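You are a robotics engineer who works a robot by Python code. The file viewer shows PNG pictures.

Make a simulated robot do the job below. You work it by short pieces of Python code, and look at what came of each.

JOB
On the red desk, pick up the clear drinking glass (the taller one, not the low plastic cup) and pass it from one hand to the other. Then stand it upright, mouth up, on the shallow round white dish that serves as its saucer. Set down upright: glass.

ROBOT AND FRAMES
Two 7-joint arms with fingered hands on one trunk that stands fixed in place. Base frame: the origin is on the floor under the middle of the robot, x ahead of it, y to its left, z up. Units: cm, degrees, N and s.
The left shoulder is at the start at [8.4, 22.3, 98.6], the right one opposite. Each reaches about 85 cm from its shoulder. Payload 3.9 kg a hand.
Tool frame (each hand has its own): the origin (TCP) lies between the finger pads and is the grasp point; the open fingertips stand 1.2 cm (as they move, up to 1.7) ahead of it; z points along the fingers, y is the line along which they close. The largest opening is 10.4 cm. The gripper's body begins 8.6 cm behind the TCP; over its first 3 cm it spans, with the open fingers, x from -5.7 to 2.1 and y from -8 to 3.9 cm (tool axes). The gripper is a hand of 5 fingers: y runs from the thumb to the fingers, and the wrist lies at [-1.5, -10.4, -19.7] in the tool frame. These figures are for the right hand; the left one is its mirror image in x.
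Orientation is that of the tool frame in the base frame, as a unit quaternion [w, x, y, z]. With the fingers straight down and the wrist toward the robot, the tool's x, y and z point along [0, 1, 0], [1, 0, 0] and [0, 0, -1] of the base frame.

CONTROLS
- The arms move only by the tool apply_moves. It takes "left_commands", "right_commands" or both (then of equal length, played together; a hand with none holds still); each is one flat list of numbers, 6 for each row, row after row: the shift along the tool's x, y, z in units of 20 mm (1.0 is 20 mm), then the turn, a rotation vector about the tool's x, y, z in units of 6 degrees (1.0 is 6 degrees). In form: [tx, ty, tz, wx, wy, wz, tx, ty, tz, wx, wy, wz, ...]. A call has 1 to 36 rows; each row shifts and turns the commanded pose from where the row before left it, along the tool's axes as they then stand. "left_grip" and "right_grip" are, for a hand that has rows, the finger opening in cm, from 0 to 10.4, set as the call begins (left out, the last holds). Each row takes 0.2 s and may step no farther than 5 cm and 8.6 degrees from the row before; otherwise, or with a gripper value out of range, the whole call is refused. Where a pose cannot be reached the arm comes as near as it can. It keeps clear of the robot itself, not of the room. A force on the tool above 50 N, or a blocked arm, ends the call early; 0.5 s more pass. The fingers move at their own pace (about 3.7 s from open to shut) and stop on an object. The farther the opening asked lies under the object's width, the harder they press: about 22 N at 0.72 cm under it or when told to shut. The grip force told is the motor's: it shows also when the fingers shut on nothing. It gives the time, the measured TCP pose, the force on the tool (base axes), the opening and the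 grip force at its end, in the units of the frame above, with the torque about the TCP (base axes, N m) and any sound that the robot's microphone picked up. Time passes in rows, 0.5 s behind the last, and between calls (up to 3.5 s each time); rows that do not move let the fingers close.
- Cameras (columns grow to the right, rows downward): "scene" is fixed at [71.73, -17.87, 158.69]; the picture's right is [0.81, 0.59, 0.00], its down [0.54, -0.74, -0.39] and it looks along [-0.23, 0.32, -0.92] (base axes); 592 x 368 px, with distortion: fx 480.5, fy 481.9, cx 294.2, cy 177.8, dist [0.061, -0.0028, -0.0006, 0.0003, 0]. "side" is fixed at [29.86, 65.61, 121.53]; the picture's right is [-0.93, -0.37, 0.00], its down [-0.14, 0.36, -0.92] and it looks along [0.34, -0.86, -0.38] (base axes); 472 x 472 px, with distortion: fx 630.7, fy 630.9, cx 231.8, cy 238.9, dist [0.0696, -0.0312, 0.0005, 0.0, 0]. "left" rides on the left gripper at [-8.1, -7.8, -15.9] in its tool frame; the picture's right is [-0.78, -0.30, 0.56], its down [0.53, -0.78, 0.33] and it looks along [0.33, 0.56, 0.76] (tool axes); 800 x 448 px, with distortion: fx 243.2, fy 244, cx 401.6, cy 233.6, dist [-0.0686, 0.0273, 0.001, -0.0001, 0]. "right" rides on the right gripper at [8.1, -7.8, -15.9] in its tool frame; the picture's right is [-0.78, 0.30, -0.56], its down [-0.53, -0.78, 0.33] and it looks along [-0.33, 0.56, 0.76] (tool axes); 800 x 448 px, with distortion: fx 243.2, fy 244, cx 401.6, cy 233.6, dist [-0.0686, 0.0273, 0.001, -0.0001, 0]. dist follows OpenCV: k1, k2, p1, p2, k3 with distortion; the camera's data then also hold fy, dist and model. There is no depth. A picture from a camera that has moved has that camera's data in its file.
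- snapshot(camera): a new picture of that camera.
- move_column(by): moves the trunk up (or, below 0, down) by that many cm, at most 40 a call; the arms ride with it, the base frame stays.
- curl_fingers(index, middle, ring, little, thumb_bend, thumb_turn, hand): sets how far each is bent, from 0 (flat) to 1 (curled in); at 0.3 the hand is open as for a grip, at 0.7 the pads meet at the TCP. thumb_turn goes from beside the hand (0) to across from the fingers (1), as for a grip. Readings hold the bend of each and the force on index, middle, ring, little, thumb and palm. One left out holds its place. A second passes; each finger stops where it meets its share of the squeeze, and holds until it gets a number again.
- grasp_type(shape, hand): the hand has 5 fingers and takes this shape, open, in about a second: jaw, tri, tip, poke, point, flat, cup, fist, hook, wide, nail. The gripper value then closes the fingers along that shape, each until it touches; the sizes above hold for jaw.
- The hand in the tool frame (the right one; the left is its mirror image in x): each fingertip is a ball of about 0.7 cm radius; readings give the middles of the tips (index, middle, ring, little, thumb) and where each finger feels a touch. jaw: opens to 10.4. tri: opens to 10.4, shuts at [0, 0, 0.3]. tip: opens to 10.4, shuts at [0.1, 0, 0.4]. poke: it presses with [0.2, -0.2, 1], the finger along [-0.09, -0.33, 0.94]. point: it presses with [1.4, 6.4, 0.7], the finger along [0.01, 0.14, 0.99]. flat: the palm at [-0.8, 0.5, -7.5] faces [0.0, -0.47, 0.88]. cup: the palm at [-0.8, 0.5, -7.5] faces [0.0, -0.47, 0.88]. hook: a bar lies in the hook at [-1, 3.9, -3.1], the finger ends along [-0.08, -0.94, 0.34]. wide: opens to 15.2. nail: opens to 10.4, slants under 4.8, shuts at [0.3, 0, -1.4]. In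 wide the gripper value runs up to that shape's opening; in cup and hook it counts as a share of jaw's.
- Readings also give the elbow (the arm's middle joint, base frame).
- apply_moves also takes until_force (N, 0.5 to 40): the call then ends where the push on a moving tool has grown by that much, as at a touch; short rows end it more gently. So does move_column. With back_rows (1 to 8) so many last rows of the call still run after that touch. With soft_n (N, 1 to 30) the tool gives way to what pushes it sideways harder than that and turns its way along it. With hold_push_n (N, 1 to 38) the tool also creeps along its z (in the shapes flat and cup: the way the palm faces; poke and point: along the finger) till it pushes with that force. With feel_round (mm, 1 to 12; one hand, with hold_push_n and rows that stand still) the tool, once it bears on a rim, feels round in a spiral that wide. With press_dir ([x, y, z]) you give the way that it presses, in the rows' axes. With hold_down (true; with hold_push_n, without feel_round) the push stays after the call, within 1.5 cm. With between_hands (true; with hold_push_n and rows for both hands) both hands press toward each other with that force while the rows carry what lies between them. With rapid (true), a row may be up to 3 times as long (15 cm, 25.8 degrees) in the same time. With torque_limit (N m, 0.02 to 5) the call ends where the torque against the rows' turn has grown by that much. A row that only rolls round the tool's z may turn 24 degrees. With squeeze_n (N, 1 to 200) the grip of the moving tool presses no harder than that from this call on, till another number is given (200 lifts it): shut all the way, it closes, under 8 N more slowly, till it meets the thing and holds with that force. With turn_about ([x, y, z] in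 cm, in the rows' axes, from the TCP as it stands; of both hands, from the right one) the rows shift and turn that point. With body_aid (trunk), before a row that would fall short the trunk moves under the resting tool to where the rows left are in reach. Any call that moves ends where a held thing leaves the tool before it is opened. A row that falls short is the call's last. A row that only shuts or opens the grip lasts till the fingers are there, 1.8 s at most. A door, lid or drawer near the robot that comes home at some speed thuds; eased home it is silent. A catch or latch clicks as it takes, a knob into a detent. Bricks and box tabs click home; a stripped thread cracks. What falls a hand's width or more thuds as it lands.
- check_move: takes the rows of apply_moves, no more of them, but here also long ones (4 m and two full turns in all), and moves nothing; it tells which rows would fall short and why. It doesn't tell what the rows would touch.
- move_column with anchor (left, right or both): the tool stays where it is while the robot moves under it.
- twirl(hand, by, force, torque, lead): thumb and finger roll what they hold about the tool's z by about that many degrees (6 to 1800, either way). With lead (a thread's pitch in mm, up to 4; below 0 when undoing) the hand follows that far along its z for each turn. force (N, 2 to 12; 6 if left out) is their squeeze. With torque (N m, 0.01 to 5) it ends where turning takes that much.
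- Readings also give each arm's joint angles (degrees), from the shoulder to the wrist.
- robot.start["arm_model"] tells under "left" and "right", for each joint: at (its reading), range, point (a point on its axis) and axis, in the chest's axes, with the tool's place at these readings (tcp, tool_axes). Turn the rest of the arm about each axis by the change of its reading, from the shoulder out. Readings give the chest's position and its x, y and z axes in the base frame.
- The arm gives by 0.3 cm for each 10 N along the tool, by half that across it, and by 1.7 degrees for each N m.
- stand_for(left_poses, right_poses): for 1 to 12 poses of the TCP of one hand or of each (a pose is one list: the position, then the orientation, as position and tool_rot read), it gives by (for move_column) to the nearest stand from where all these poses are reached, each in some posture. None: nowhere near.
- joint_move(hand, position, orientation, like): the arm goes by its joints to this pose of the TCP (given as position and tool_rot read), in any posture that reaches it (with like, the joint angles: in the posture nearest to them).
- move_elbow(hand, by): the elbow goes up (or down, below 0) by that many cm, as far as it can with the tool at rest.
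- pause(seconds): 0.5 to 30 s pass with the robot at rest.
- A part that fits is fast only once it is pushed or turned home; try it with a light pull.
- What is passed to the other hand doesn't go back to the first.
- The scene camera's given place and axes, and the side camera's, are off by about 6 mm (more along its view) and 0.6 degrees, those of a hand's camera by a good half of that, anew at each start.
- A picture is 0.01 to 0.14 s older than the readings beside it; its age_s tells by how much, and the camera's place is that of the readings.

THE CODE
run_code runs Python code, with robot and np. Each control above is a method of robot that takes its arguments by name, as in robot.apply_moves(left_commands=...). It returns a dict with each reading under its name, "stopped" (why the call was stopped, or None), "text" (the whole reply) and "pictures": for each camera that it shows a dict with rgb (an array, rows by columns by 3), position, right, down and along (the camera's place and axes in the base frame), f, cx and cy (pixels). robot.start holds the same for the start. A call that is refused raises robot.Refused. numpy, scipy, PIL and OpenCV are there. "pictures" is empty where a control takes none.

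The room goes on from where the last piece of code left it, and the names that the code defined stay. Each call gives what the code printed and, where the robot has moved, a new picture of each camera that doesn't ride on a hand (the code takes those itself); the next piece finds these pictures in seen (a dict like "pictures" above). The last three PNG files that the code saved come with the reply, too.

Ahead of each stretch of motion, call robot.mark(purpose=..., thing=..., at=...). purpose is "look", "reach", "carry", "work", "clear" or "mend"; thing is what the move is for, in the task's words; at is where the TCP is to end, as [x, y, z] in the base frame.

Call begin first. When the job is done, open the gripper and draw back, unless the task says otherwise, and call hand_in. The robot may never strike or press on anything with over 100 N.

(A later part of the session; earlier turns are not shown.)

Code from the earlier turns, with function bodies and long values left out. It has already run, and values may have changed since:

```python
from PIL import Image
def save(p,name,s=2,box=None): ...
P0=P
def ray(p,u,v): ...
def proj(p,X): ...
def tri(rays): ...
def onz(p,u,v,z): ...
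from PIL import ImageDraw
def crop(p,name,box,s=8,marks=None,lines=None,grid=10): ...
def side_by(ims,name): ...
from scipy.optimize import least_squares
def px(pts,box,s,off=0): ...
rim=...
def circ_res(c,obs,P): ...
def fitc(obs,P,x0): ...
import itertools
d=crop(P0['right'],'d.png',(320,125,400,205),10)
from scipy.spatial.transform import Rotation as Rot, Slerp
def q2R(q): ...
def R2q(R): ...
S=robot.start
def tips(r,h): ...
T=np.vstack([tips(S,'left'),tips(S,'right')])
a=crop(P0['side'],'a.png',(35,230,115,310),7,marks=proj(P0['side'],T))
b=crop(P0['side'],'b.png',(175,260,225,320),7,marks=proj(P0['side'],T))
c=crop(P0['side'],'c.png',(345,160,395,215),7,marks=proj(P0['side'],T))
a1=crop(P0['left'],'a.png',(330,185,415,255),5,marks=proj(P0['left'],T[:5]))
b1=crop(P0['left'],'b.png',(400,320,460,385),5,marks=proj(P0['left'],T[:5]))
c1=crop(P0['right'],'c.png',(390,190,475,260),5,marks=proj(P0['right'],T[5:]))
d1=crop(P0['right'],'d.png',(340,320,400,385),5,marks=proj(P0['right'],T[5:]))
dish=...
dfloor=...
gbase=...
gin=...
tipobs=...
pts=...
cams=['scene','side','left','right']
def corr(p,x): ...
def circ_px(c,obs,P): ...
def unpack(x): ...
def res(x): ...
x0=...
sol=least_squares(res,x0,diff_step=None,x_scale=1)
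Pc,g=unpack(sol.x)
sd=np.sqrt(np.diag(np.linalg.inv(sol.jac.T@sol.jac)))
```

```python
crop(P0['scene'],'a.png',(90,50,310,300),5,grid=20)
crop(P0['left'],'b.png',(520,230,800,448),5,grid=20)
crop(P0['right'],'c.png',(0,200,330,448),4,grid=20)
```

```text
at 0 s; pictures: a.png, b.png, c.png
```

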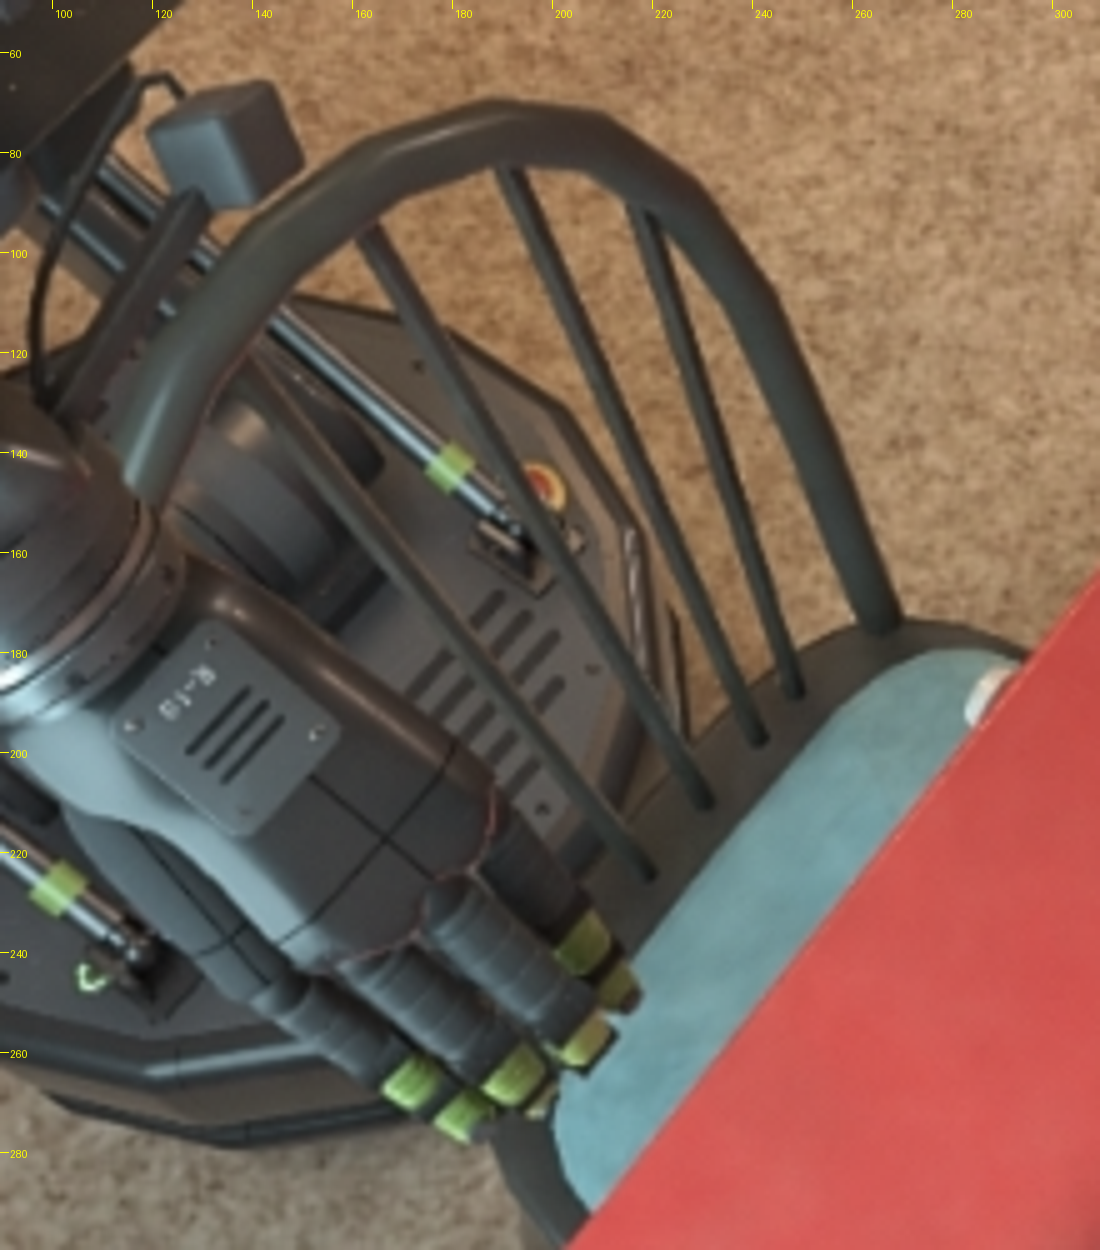

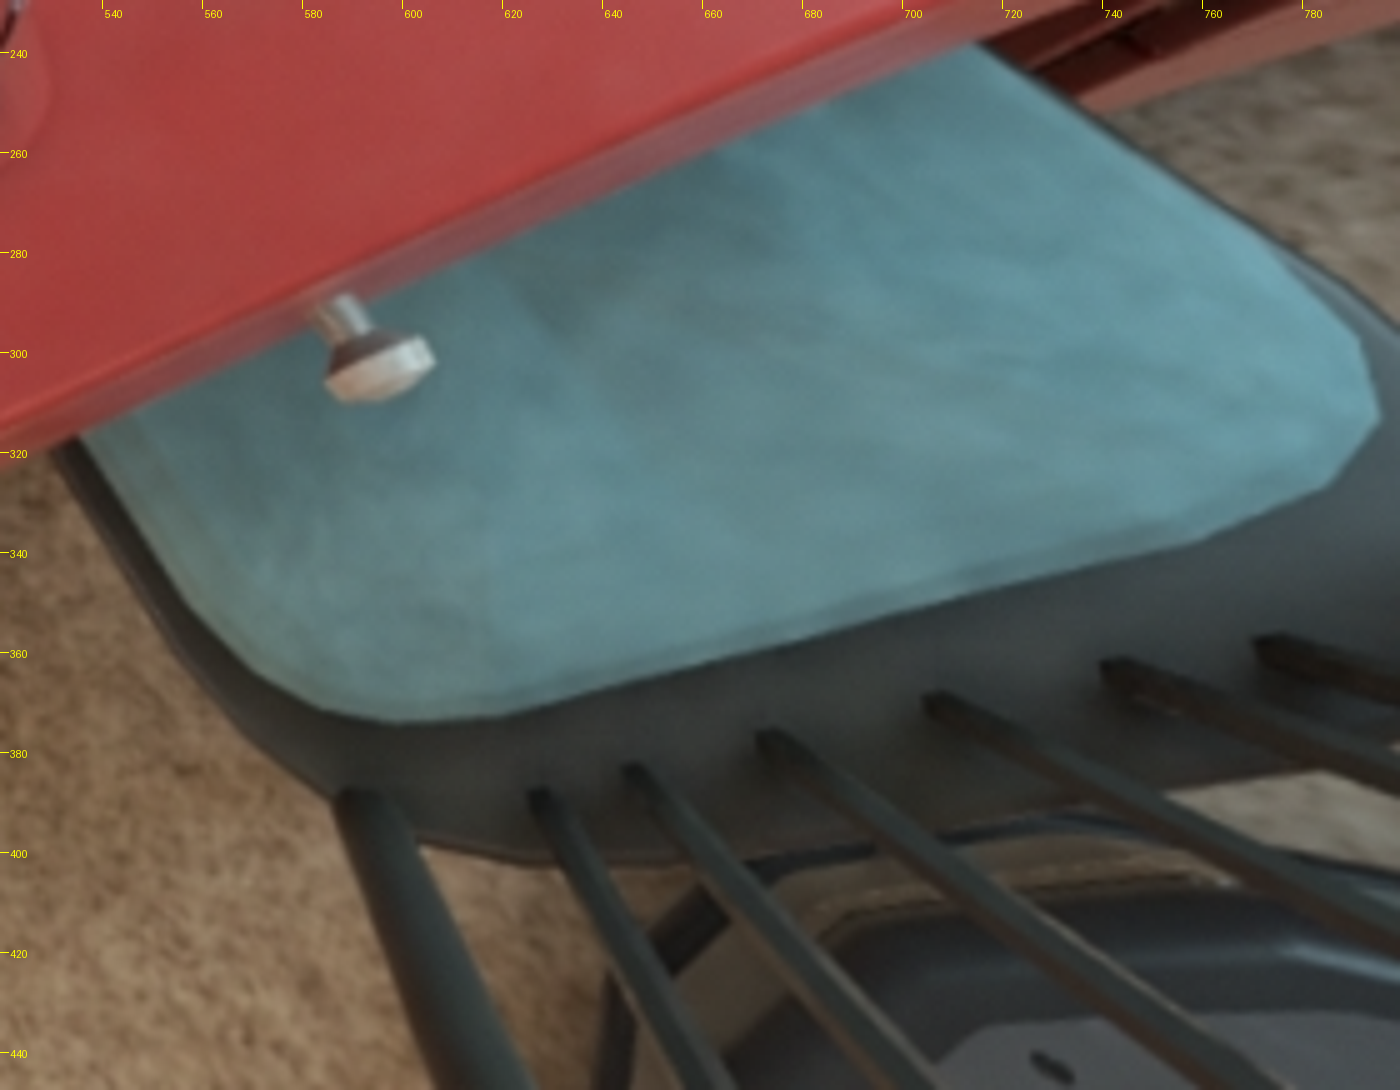

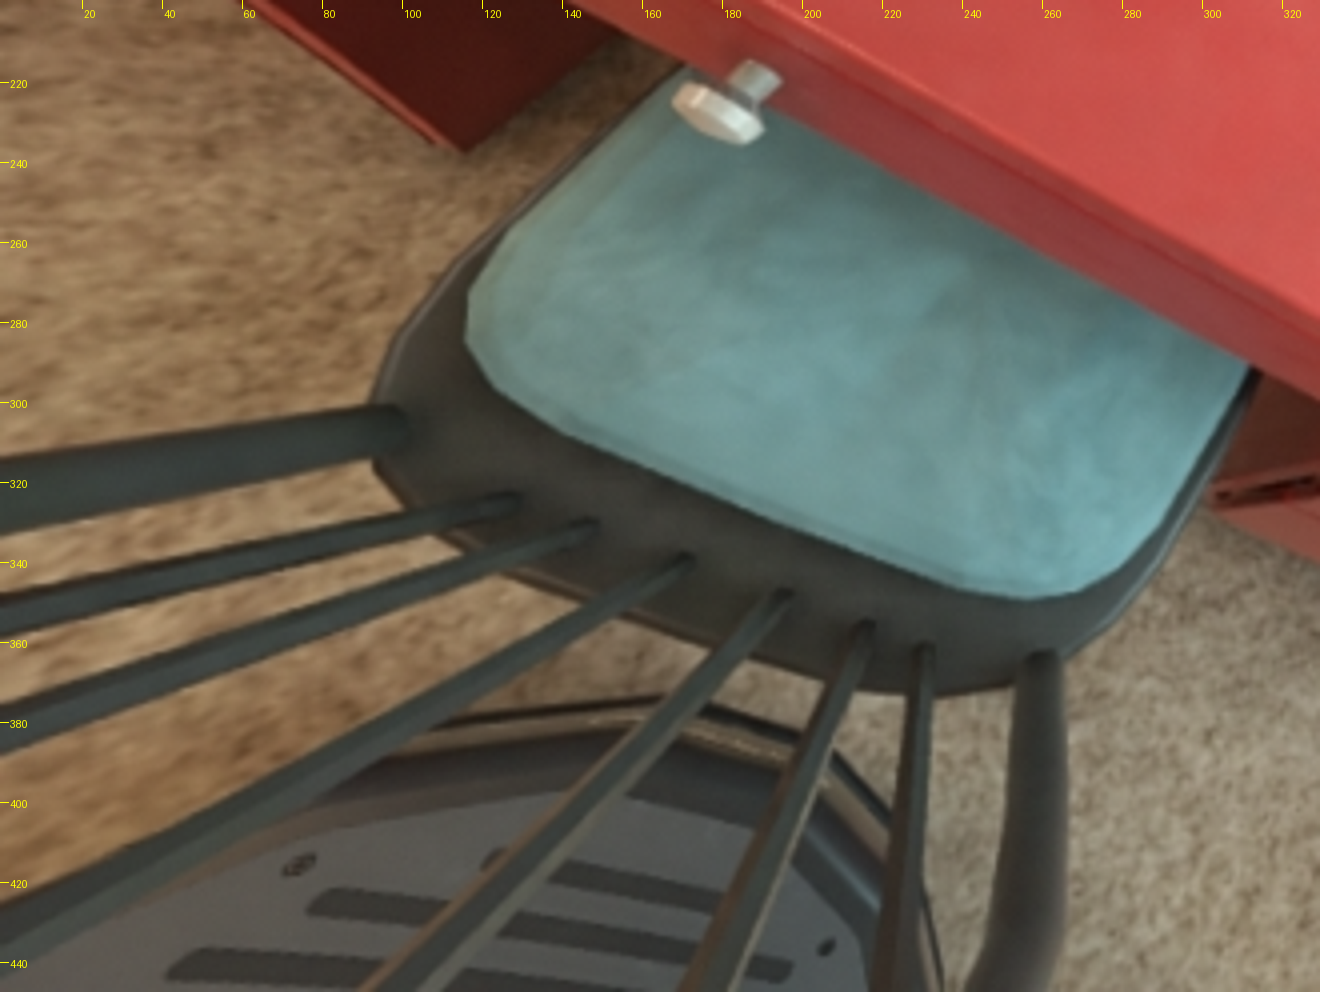

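```python
sc=lambda x,y:px([(x,y)],(90,50),5)[0]
lf=lambda x,y:px([(x,y)],(520,230),5)[0]
rt=lambda x,y:px([(x,y)],(0,200),4)[0]
sp=[((880,625),(755,310),(360,800),(487,1088),(400,425),(0,497)),
((793,692),(628,170),(538,797),(710,1088),(515,502),(0,615)),
((760,740),(492,135),(633,772),(918,1088),(590,528),(0,732)),
((706,803),(345,185),(768,738),(1260,1088),(688,560),(0,935)),
((648,876),(200,325),(932,700),(1398,925),(785,595),(398,990))]
chair=[]
for s0,s1,l0,l1,r0,r1 in sp:
    B,e=tri([ray(Pc['scene'],*sc(*s0)),ray(Pc['left'],*lf(*l0)),ray(Pc['right'],*rt(*r0))])
    o,d=ray(Pc['scene'],*sc(*s1));out=[]
    for k,f,a0,a1 in (('left',lf,l0,l1),('right',rt,r0,r1)):
        o2,d0=ray(Pc[k],*f(*a0));_,d1=ray(Pc[k],*f(*a1));n=np.cross(d0,d1)
        out.append(o+d*((o2-o)@n)/(d@n))
    print(B,np.array(e),out);chair.append(np.mean(out,0))
s25=lambda x,y:(x/2.5-.5,y/2.5-.5); s2=lambda x,y:(x/2-.5,y/2-.5)
print('edge',[onz(Pc['scene'],*s25(*q),76) for q in [(380,918),(740,455),(950,188),(1400,375)]])
print('edgeL',[onz(Pc['left'],*s2(*q),76) for q in [(900,697),(1200,555),(1590,390)]])
print('edgeR',[onz(Pc['right'],*s2(*q),76) for q in [(5,208),(400,405),(780,625)]])
def T3(**kw):
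    return tri([ray(Pc[k],*(s25 if k in('scene','side') else s2)(*v)) for k,v in kw.items()])
print('book near corner',T3(scene=(897,307),left=(927,595),right=(60,80),side=(330,1092)))
print('book far corner',T3(scene=(1172,436),left=(801,392)))
print('book low corner',T3(left=(920,633),right=(42,150)))
print('brush',T3(scene=(1010,262),left=(795,580)))
print('ring',T3(scene=(938,597),left=(1034,352),right=(551,244),side=(247,915)))
print('cream',T3(scene=(1140,762),left=(955,193),right=(684,152)))
print('bottle cap',T3(right=(943,207),side=(248,402)))
print('pig',T3(right=(850,360),side=(372,628)))
print('lotion',T3(scene=(1322,432),left=(712,283)))
print('plastic cup base',onz(Pc['scene'],*s25(1428,428),76))
```

```text
[37.05 18.83 44.24] [0.29 0.26 0.27] [array([30.39, 20.17, 67.97]), array([30.79, 19.8 , 68.85])]
[35.64 13.24 44.24] [0.25 0.23 0.17] [array([28.35, 16.87, 80.8 ]), array([27.99, 17.15, 80.16])]
[35.68 10.12 44.11] [0.1 0.1 0.1] [array([26.39, 12.75, 86.18]), array([26.26, 12.83, 85.98])]
[35.7   5.85 44.27] [0.15 0.15 0.11] [array([26.04,  6.66, 89.98]), array([27.11,  6.09, 91.6 ])]
[35.69  1.21 44.03] [0.15 0.15 0.06] [array([25.86, -0.25, 89.96]), array([22.82,  0.92, 85.35])]
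edge [array([ 51.92, -28.72,  76.  ]), array([51.89, 10.95, 76.  ]), array([52.03, 40.72, 76.  ]), array([89.04, 45.99, 76.  ])]
edgeL [array([51.69, 31.88, 76.  ]), array([51.83,  9.72, 76.  ]), array([51.93, -7.09, 76.  ])]
edgeR [array([51.87, 26.29, 76.  ]), array([52.21,  9.35, 76.  ]), array([ 51.63, -22.28,  76.  ])]
book near corner (array([55.98, 24.97, 82.42]), [np.float64(0.11597977785961724), np.float64(0.2575720295884576), np.float64(0.08513822421610892), np.float64(0.16601043587924516)])
book far corner (array([77.06, 27.53, 82.28]), [np.float64(0.14181503610244123), np.float64(0.14181503610245452)])
book low corner (array([55.38, 28.37, 75.89]), [np.float64(0.13075050348195033), np.float64(0.13075050348196648)])
brush (array([60.85, 32.86, 83.49]), [np.float64(0.2772736040355743), np.float64(0.27727360403555906)])
ring (array([69.9 ,  9.89, 77.29]), [np.float64(0.02853937763208535), np.float64(0.1390116260886682), np.float64(0.1507927732809043), np.float64(0.05540363675423794)])
cream (array([85.94,  6.86, 81.35]), [np.float64(0.07976733662324834), np.float64(0.1808837367126992), np.float64(0.20448200163663577)])
bottle cap (array([ 83.61, -14.1 ,  95.81]), [np.float64(0.18541590935421612), np.float64(0.18541590935422447)])
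pig (array([ 78.02, -17.74,  80.45]), [np.float64(0.13594284876861323), np.float64(0.13594284876861779)])
lotion (array([83.59, 27.27, 92.23]), [np.float64(0.05234964366871064), np.float64(0.05234964366870714)])
plastic cup base [92.53 43.03 76.  ]
at 0 s; pictures: none, as the robot has not moved
```

```python
RL0=q2R(S['left_tool_rot']);pL0=np.array(S['left_position']);RR0=q2R(S['right_tool_rot']);pR0=np.array(S['right_position'])
def grid_lines(p,pos,R,x):
    L=[]
    for y in range(-14,9,2): L.append(proj(p,pos+np.array([[x,y,z] for z in range(-24,3,2)])@R.T))
    for z in range(-24,3,2): L.append(proj(p,pos+np.array([[x,y,z] for y in range(-14,9,2)])@R.T))
    return L
crop(Pc['side'],'a.png',(30,60,250,320),5,grid=20,marks=np.vstack(grid_lines(Pc['side'],pL0,RL0,0)))
crop(Pc['side'],'b.png',(300,0,472,220),6,grid=20,marks=np.vstack(grid_lines(Pc['side'],pR0,RR0,0)))
print(proj(Pc['side'],pL0),proj(Pc['side'],pR0))
print('pig edge',[onz(Pc['scene'],*s25(*q),81) for q in [(660,917),(705,903),(755,917)]])
print(RL0.T@(Pc['side']['position']-pL0),RR0.T@(Pc['side']['position']-pR0))
```

```text
[[140.58 285.53]] [[325.75 188.62]]
pig edge [array([ 66.85, -18.26,  81.  ]), array([ 68.61, -16.03,  81.  ]), array([ 71.54, -14.89,  81.  ])]
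[ 41.95 -25.03 -24.38] [ 76.98 -17.78 -25.25]
at 0 s; pictures: a.png, b.png
```

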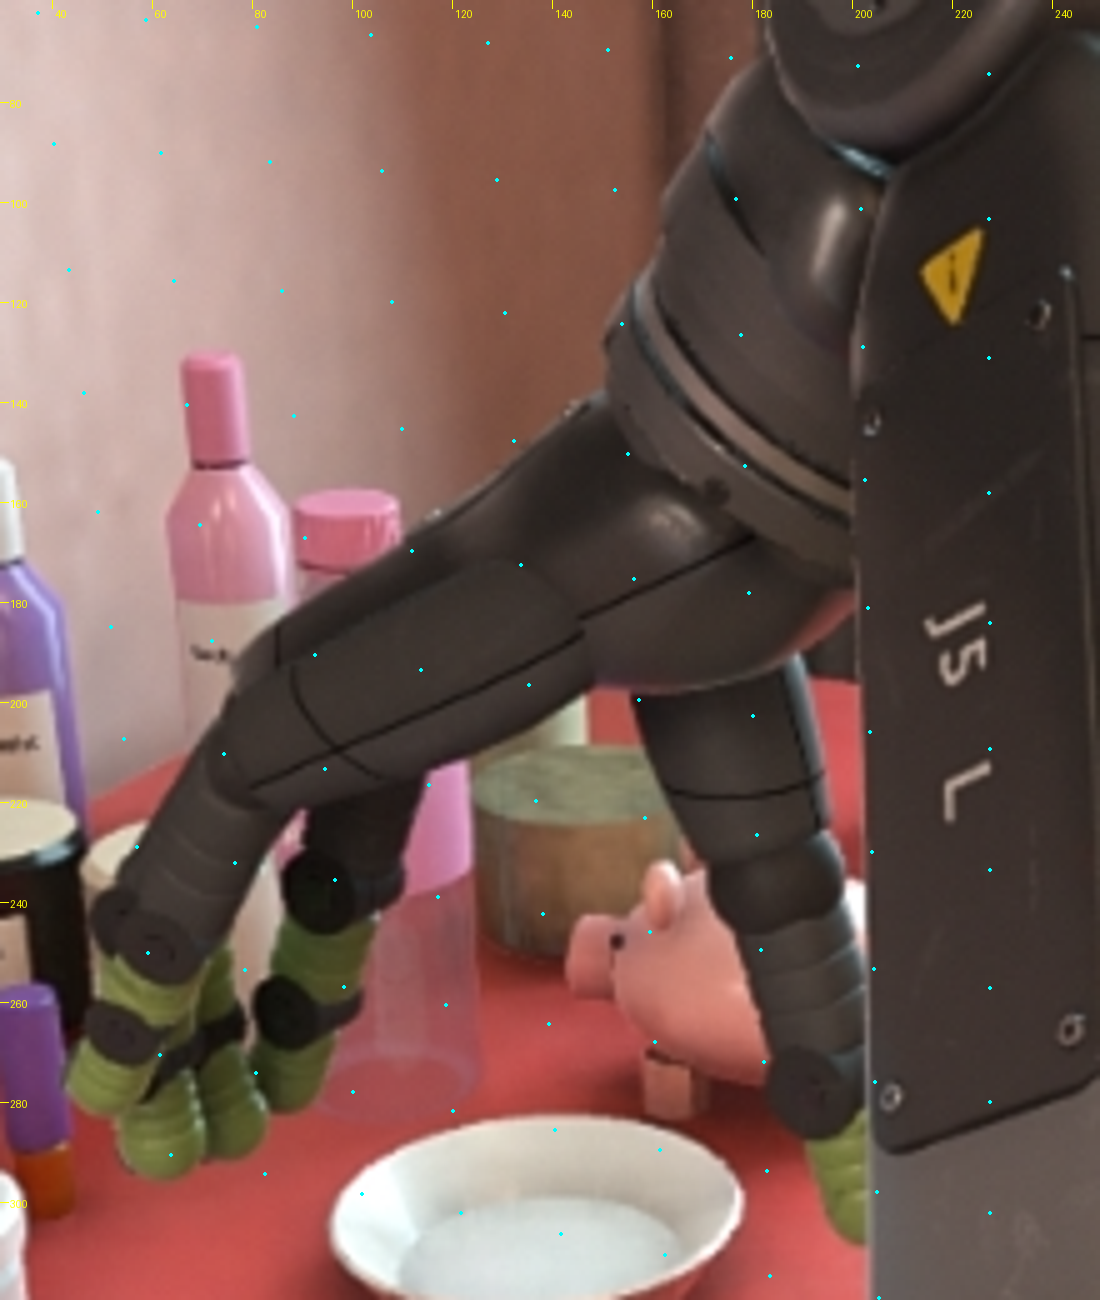

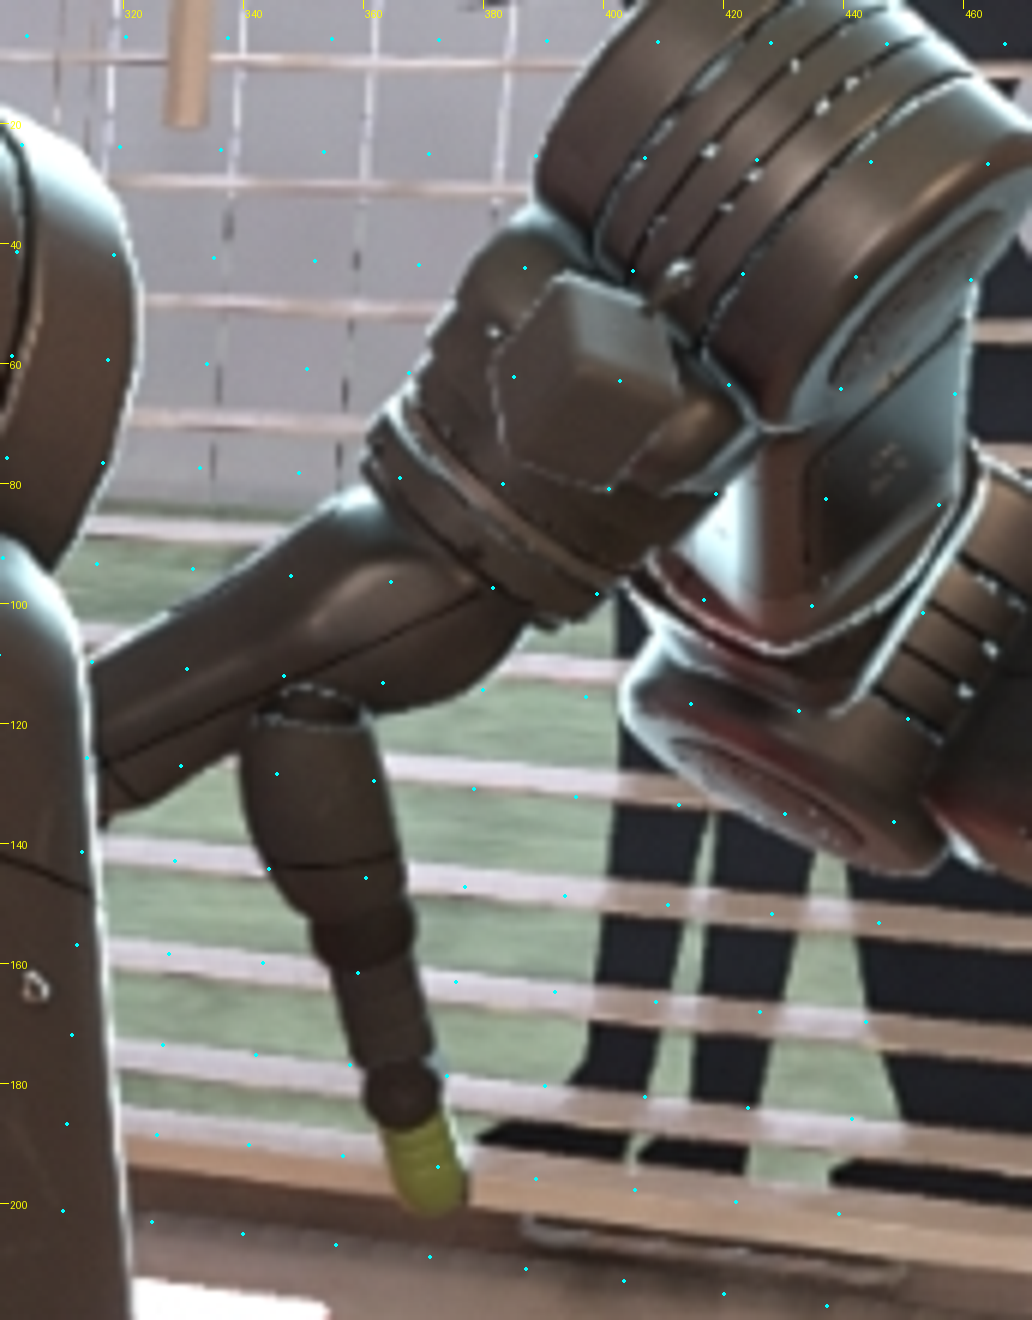

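```python
def toolray(cam,uv,hand):
    o,d=ray(Pc[cam],*uv)
    if hand=='right': return RR0.T@(o-pR0),RR0.T@d
    M=np.diag([-1,1,1]); return M@RL0.T@(o-pL0),M@RL0.T@d
a_=lambda x,y:px([(x,y)],(30,60),5)[0]; b_=lambda x,y:px([(x,y)],(300,0),6)[0]
for n,l,r in [('IP',(830,1085),(403,1090)),('MCP',(780,885),(362,928)),('CMC',(700,660),(305,730))]:
    print(n,tri([toolray('side',a_(*l),'left'),toolray('side',b_(*r),'right')]))
def onx(r,x):o,d=r;return o+d*(x-o[0])/d[0]
print('idx DIP',tri([toolray('side',a_(305,1010),'left'),toolray('left',(388,213),'left'),toolray('scene',(389.5,93),'left')]))
print('idx PIP',tri([toolray('side',a_(342,880),'left'),toolray('left',(374,210),'left'),toolray('scene',(388,81),'left')]))
print('idx MCP',tri([toolray('left',(335,204),'left'),toolray('scene',(383,55),'left')]))
print('lit DIP',onx(toolray('side',a_(145,1030),'left'),-4.3),'PIP',onx(toolray('side',a_(175,940),'left'),-4.4),'MCP',onx(toolray('side',a_(265,765),'left'),-4.5))
```

```text
IP (array([ 0.19, -5.13, -1.67]), [np.float64(0.037972359047050944), np.float64(0.037972359047047065)])
MCP (array([ 0.45, -4.12, -5.02]), [np.float64(0.05600856862726696), np.float64(0.056008568627270904)])
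CMC (array([ 0.41, -2.74, -8.83]), [np.float64(0.23420720805611725), np.float64(0.23420720805612114)])
idx DIP (array([ 0.95,  5.47, -0.94]), [np.float64(0.04634768166947186), np.float64(0.04994485312589681), np.float64(0.07407876639351706)])
idx PIP (array([ 1.06,  4.58, -3.41]), [np.float64(0.09428081533519701), np.float64(0.12371580958315379), np.float64(0.0638616378160381)])
idx MCP (array([ 0.87,  2.75, -7.53]), [np.float64(0.12986694100022836), np.float64(0.12986694100022456)])
lit DIP [-4.3   4.85 -2.9 ] PIP [-4.4   4.01 -4.65] MCP [-4.5   1.95 -7.89]
at 0 s; pictures: none, as the robot has not moved
```

```python
def hand_spheres(hand,w):
    dy=(10.4-w)/2
    F={'idx':[(0.9,2.7,-7.5,1.15),(0.8,4.7,-3.4,.95),(0.7,5.5,-1.0,.85),(0.6,5.9,0.4,.75)],
       'mid':[(-1.0,3.7,-7.9,1.2),(-1.05,5.6,-3.6,.95),(-1.1,6.0,-1.0,.85),(-1.1,5.9,0.5,.75)],
       'rng':[(-2.8,3.2,-7.9,1.15),(-2.8,5.2,-3.9,.92),(-2.8,5.8,-1.4,.82),(-2.8,6.0,0.1,.72)],
       'lit':[(-4.6,1.9,-7.9,1.1),(-4.45,4.0,-4.65,.85),(-4.35,5.0,-3.0,.75),(-4.3,5.7,-1.7,.68)],
       'thb':[(0.4,-2.7,-8.8,1.6),(0.35,-4.1,-5.0,1.2),(0.15,-5.15,-1.7,1.0),(0,-5.95,0.3,.82)]}
    out=[];lab=[]
    def seg(a,b,n,name):
        for t in np.linspace(0,1,n): out.append(np.array(a)*(1-t)+np.array(b)*t);lab.append(name)
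    for k,J in F.items():
        J=np.array(J,float);J[:,1]+=(1 if k=='thb' else -1)*dy*np.array([0,.42,.78,1])
        J[:,2]+=0.22*dy*np.array([0,.6,.9,1])
        for i in range(3):seg(J[i],J[i+1],6,k)
    for x in (0.7,-0.6,-1.9,-3.2,-4.4):
        seg((x,2.2,-8.1,1.35),(x*0.8-0.3,-3,-11,1.6),7,'palm')
    seg((-1.5,-5,-12.5,3.0),(-1.5,-6.5,-14.5,3.6),3,'wrist');seg((-1.5,-6.5,-14.5,3.6),(-1.5,-10.4,-19.7,3.7),4,'wrist')
    seg((-1.5,-13.7,-24.1,5.8),(-1.5,-13.7,-24.1,5.8),1,'j6')
    seg((8.6,-8.6,-17,2.2),(2,-10,-19,1),5,'cam')
    o=np.array(out)
    if hand=='left':o[:,0]*=-1
    return o,np.array(lab)
def world(hand,w,p,R):
    o,l=hand_spheres(hand,w);o=o.copy();o[:,:3]=p+o[:,:3]@R.T;return o,l
def overlay(p,sph,name,s=2.5):
    im=Image.fromarray(p['rgb']);im=im.resize((int(im.width*s),int(im.height*s)),Image.BICUBIC);d=ImageDraw.Draw(im)
    U=proj(p,sph[:,:3]);dep=(sph[:,:3]-p['position'])@p['along']
    for (u,v),z,r in zip(U,dep,sph[:,3]):
        q=r*p['f']/z*s;x,y=(u+.5)*s,(v+.5)*s
        if z>1:d.ellipse([x-q,y-q,x+q,y+q],outline='cyan')
    im.save(name)
overlay(Pc['side'],np.vstack([world('left',10.4,pL0,RL0)[0],world('right',10.4,pR0,RR0)[0]]),'a.png')
def Rz(a):return Rot.from_euler('z',a,degrees=True).as_matrix()
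def Rtop(yaw):return Rz(yaw)@np.array([[0,1,0],[1,0,0],[0,0,-1.]]).T
def Rside(yaw,pitch):
    B=np.array([[0,0,1],[0,-1,0],[1,0,0.]]).T
    return Rz(yaw)@Rot.from_euler('y',pitch,degrees=True).as_matrix()@B
def clear(A,B):
    (a,la),(b,lb)=A,B
    D=np.linalg.norm(a[:,None,:3]-b[None,:,:3],axis=2)-a[:,None,3]-b[None,:,3]
    i,j=np.unravel_index(D.argmin(),D.shape);return round(float(D.min()),2),str(la[i]),str(lb[j])
def prof_clear(A,c,prof):
    a,l=A;rz=np.c_[np.hypot(a[:,0]-c[0],a[:,1]-c[1]),a[:,2]-c[2]]
    pp=np.vstack([np.linspace(prof[i],prof[i+1],30) for i in range(len(prof)-1)])
    D=np.linalg.norm(rz[:,None]-pp[None],axis=2).min(1)-a[:,3]
    return {str(k):round(float(D[l==k].min()),2) for k in dict.fromkeys(l)}
GL=[(0,0),(3.15,0),(3.6,8.5)];DISH=[(0,0),(4.14,0),(6.05,1.85)]
for pitch in (10,15,20,25,30):
  for hR in (5.5,6,6.5):
    row=[]
    for off in (0,15,30,45):
        RR=Rside(off,pitch);pr=np.array([0,0,hR])-Rz(off)@np.array([0.4,0,0])
        row.append(clear(world('left',8.6,np.array([0,0,7.0]),Rtop(0)),world('right',6.9,pr,RR)))
    print(pitch,hR,row,min(prof_clear(world('right',9,pr,RR),(0,0,0),DISH).values()))
```

```text
10 5.5 [(1.24, 'thb', 'thb'), (0.05, 'thb', 'thb'), (-1.06, 'thb', 'thb'), (-1.74, 'thb', 'thb')] -0.7
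10 6 [(1.27, 'thb', 'thb'), (0.1, 'thb', 'thb'), (-1.0, 'thb', 'thb'), (-1.76, 'thb', 'thb')] -0.38
10 6.5 [(1.31, 'thb', 'thb'), (0.15, 'thb', 'thb'), (-0.92, 'thb', 'thb'), (-1.69, 'thb', 'thb')] 0.1
15 5.5 [(1.24, 'thb', 'thb'), (0.07, 'thb', 'thb'), (-1.0, 'thb', 'thb'), (-1.79, 'thb', 'thb')] -0.64
15 6 [(1.26, 'thb', 'idx'), (0.12, 'thb', 'thb'), (-0.95, 'thb', 'thb'), (-1.71, 'thb', 'thb')] -0.23
15 6.5 [(1.26, 'thb', 'idx'), (0.17, 'thb', 'thb'), (-0.89, 'thb', 'thb'), (-1.67, 'thb', 'thb')] 0.24
20 5.5 [(1.18, 'thb', 'idx'), (0.09, 'thb', 'thb'), (-0.96, 'thb', 'thb'), (-1.91, 'thb', 'thb')] -0.53
20 6 [(1.17, 'thb', 'idx'), (0.13, 'thb', 'thb'), (-0.9, 'thb', 'thb'), (-1.8, 'thb', 'thb')] -0.04
20 6.5 [(1.15, 'thb', 'idx'), (0.18, 'thb', 'thb'), (-0.85, 'thb', 'thb'), (-1.68, 'thb', 'thb')] 0.46
25 5.5 [(1.09, 'thb', 'idx'), (0.08, 'thb', 'thb'), (-0.93, 'thb', 'thb'), (-1.78, 'thb', 'thb')] -0.26
25 6 [(1.06, 'thb', 'idx'), (0.15, 'thb', 'thb'), (-0.86, 'thb', 'thb'), (-1.76, 'thb', 'thb')] 0.23
25 6.5 [(1.03, 'thb', 'idx'), (0.19, 'thb', 'thb'), (-0.8, 'thb', 'thb'), (-1.69, 'thb', 'thb')] 0.73
30 5.5 [(0.96, 'thb', 'idx'), (0.06, 'thb', 'thb'), (-0.93, 'thb', 'thb'), (-1.7, 'thb', 'thb')] 0.07
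30 6 [(0.94, 'thb', 'idx'), (0.13, 'thb', 'thb'), (-0.85, 'thb', 'thb'), (-1.65, 'thb', 'thb')] 0.55
30 6.5 [(0.92, 'thb', 'idx'), (0.07, 'wrist', 'cam'), (-0.77, 'thb', 'thb'), (-1.62, 'thb', 'thb')] 1.04
at 0 s; pictures: a.png
```

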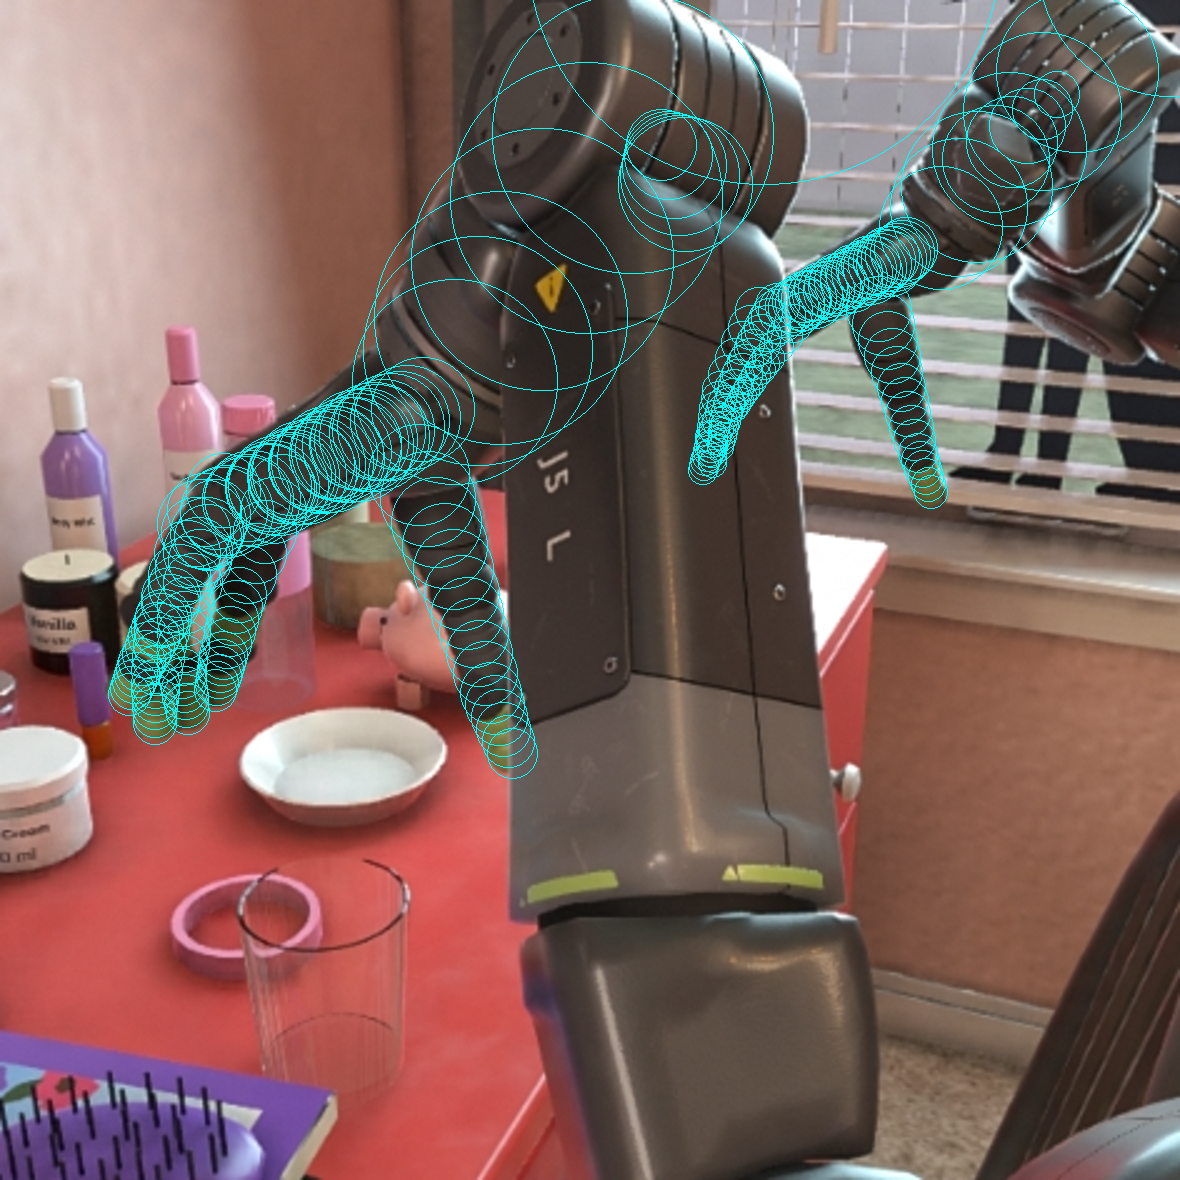

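```python
def RsideL(yaw,pitch):
    B=np.array([[0,0,-1],[0,1,0],[1,0,0.]]).T
    return Rz(yaw)@Rot.from_euler('y',pitch,degrees=True).as_matrix()@B
best=[]
HL=hand_spheres('left',6.9);HR=hand_spheres('right',6.9)
def wd(H,p,R):
    o=H[0].copy();o[:,:3]=p+o[:,:3]@R.T;return o,H[1]
for pl in (15,30,45,60,75,90):
 for hl in (3.5,4.5,5.5,7):
  RL=RsideL(0,pl);A=wd(HL,np.array([0,0,hl])-0.6*RL[:,2]*[1,1,0],RL)
  if (A[0][:,2]-A[0][:,3]).min()<0.7 or prof_clear(A,(0,0,0),GL)['palm']<0.5: continue
  for pr in (25,45,60,75,90):
   for hr in (5.5,6.5,7.3):
    if pr<50 and hr>7: continue
    b=(-9,)
    for off in range(0,360,10):
     RR=Rside(off,pr);B=wd(HR,np.array([0,0,hr])-0.6*RR[:,2]*[1,1,0],RR)
     c=clear(A,B)
     if c[0]>b[0]: b=(c[0],c[1:],pl,hl,pr,hr,off)
    best.append(b)
best.sort(reverse=True)
for b in best[:30]:print(b)
```

```text
(1.49, ('thb', 'thb'), 15, 7, 90, 7.3, 90)
(1.49, ('thb', 'thb'), 15, 5.5, 90, 6.5, 90)
(1.48, ('thb', 'thb'), 15, 5.5, 90, 7.3, 90)
(1.48, ('idx', 'thb'), 15, 5.5, 90, 5.5, 90)
(1.46, ('idx', 'thb'), 15, 5.5, 75, 5.5, 80)
(1.44, ('idx', 'thb'), 15, 7, 90, 6.5, 90)
(1.41, ('idx', 'thb'), 15, 7, 75, 7.3, 80)
(1.4, ('idx', 'thb'), 15, 7, 90, 5.5, 90)
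(1.39, ('cam', 'wrist'), 15, 7, 75, 6.5, 80)
(1.37, ('thb', 'idx'), 90, 7, 25, 5.5, 90)
(1.32, ('thb', 'thb'), 15, 5.5, 75, 7.3, 90)
(1.3, ('thb', 'idx'), 90, 7, 25, 6.5, 90)
(1.29, ('idx', 'thb'), 30, 4.5, 90, 7.3, 90)
(1.29, ('idx', 'thb'), 15, 5.5, 75, 6.5, 80)
(1.27, ('thb', 'idx'), 90, 5.5, 25, 5.5, 90)
(1.23, ('idx', 'thb'), 30, 4.5, 90, 6.5, 90)
(1.21, ('idx', 'thb'), 30, 5.5, 90, 7.3, 90)
(1.18, ('thb', 'idx'), 90, 5.5, 25, 6.5, 90)
(1.18, ('thb', 'idx'), 90, 4.5, 25, 5.5, 90)
(1.17, ('idx', 'thb'), 30, 5.5, 90, 6.5, 90)
(1.17, ('idx', 'thb'), 30, 4.5, 90, 5.5, 90)
(1.13, ('thb', 'idx'), 90, 4.5, 25, 6.5, 90)
(1.13, ('thb', 'idx'), 90, 3.5, 25, 5.5, 90)
(1.13, ('idx', 'thb'), 30, 7, 90, 7.3, 90)
(1.13, ('idx', 'thb'), 30, 5.5, 90, 5.5, 90)
(1.1, ('thb', 'idx'), 90, 3.5, 25, 6.5, 90)
(1.1, ('idx', 'thb'), 30, 7, 90, 6.5, 90)
(1.03, ('idx', 'thb'), 30, 7, 90, 5.5, 90)
(1.0, ('thb', 'thb'), 15, 5.5, 60, 7.3, 90)
(0.84, ('cam', 'wrist'), 15, 7, 75, 5.5, 80)
at 0 s; pictures: none, as the robot has not moved
```

```python
def rows_from(poses,start):
    p0,R0=start;out=[]
    for p,R in poses:
        out+=list(R0.T@(np.array(p)-p0)/2)+list(np.degrees(Rot.from_matrix(R0.T@R).as_rotvec())/6)
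        p0,R0=np.array(p,float),R
    return [float(v) for v in out]
CMD={'left':(pL0.copy(),RL0.copy()),'right':(pR0.copy(),RR0.copy())}
G=np.array([61.04,16.92,76.0]);D=np.array([72.96,-5.1,76.45])
def planA(H,psi,pitch=25,hR=6.5,hL=6.8,psiD=25):
    H=np.array(H,float);f=Rz(psi)@[1,0,0];up=np.array([0,0,1.])
    RL=Rtop(psi);RR=Rside(psi,pitch)
    pr=H+hR*up-0.6*f
    L=[(G+14*up,Rtop(0)),(G+hL*up,Rtop(0)),(G+(hL+5)*up,Rtop(0)),(H+hL*up,RL),(H+hL*up,RL),(H+(hL+6)*up,RL),(np.array([58,22,H[2]+hL+8]),Rtop(0)),(np.array([58,22,H[2]+hL+8]),Rtop(0))]
    pre=(pr-7*f-1*up,RR)
    R_=[CMD['right'],CMD['right'],CMD['right'],pre,(pr,RR),(pr,RR),(pr,RR),(D+hR*up,Rside(psiD,pitch))]
    return L,R_
L,R_=planA((65,3,83),15)
r=robot.check_move(left_commands=rows_from(L,CMD['left']),right_commands=rows_from(R_,CMD['right']))
print(r)
```

```text
{'stopped': None, 'text': 'every row is in reach\nleft fingertips at the last pose, as now bent (base frame): [[63.7, 21.4, 97.6], [63.8, 23.1, 97.5], [63.9, 24.8, 97.9], [63.6, 26.3, 99.8], [52.0, 22.0, 97.7]]\nright fingertips at the last pose, as now bent (base frame): [[75.8, -10.1, 83.5], [75.3, -10.4, 81.9], [74.3, -10.9, 80.5], [72.1, -11.7, 80.0], [70.5, 0.4, 83.0]]', 'every row is in reach': '', 'left fingertips at the last pose, as now bent (base frame)': [[63.7, 21.4, 97.6], [63.8, 23.1, 97.5], [63.9, 24.8, 97.9], [63.6, 26.3, 99.8], [52.0, 22.0, 97.7]], 'right fingertips at the last pose, as now bent (base frame)': [[75.8, -10.1, 83.5], [75.3, -10.4, 81.9], [74.3, -10.9, 80.5], [72.1, -11.7, 80.0], [70.5, 0.4, 83.0]], 'pictures': {}}
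at 0 s; pictures: scene, side
```

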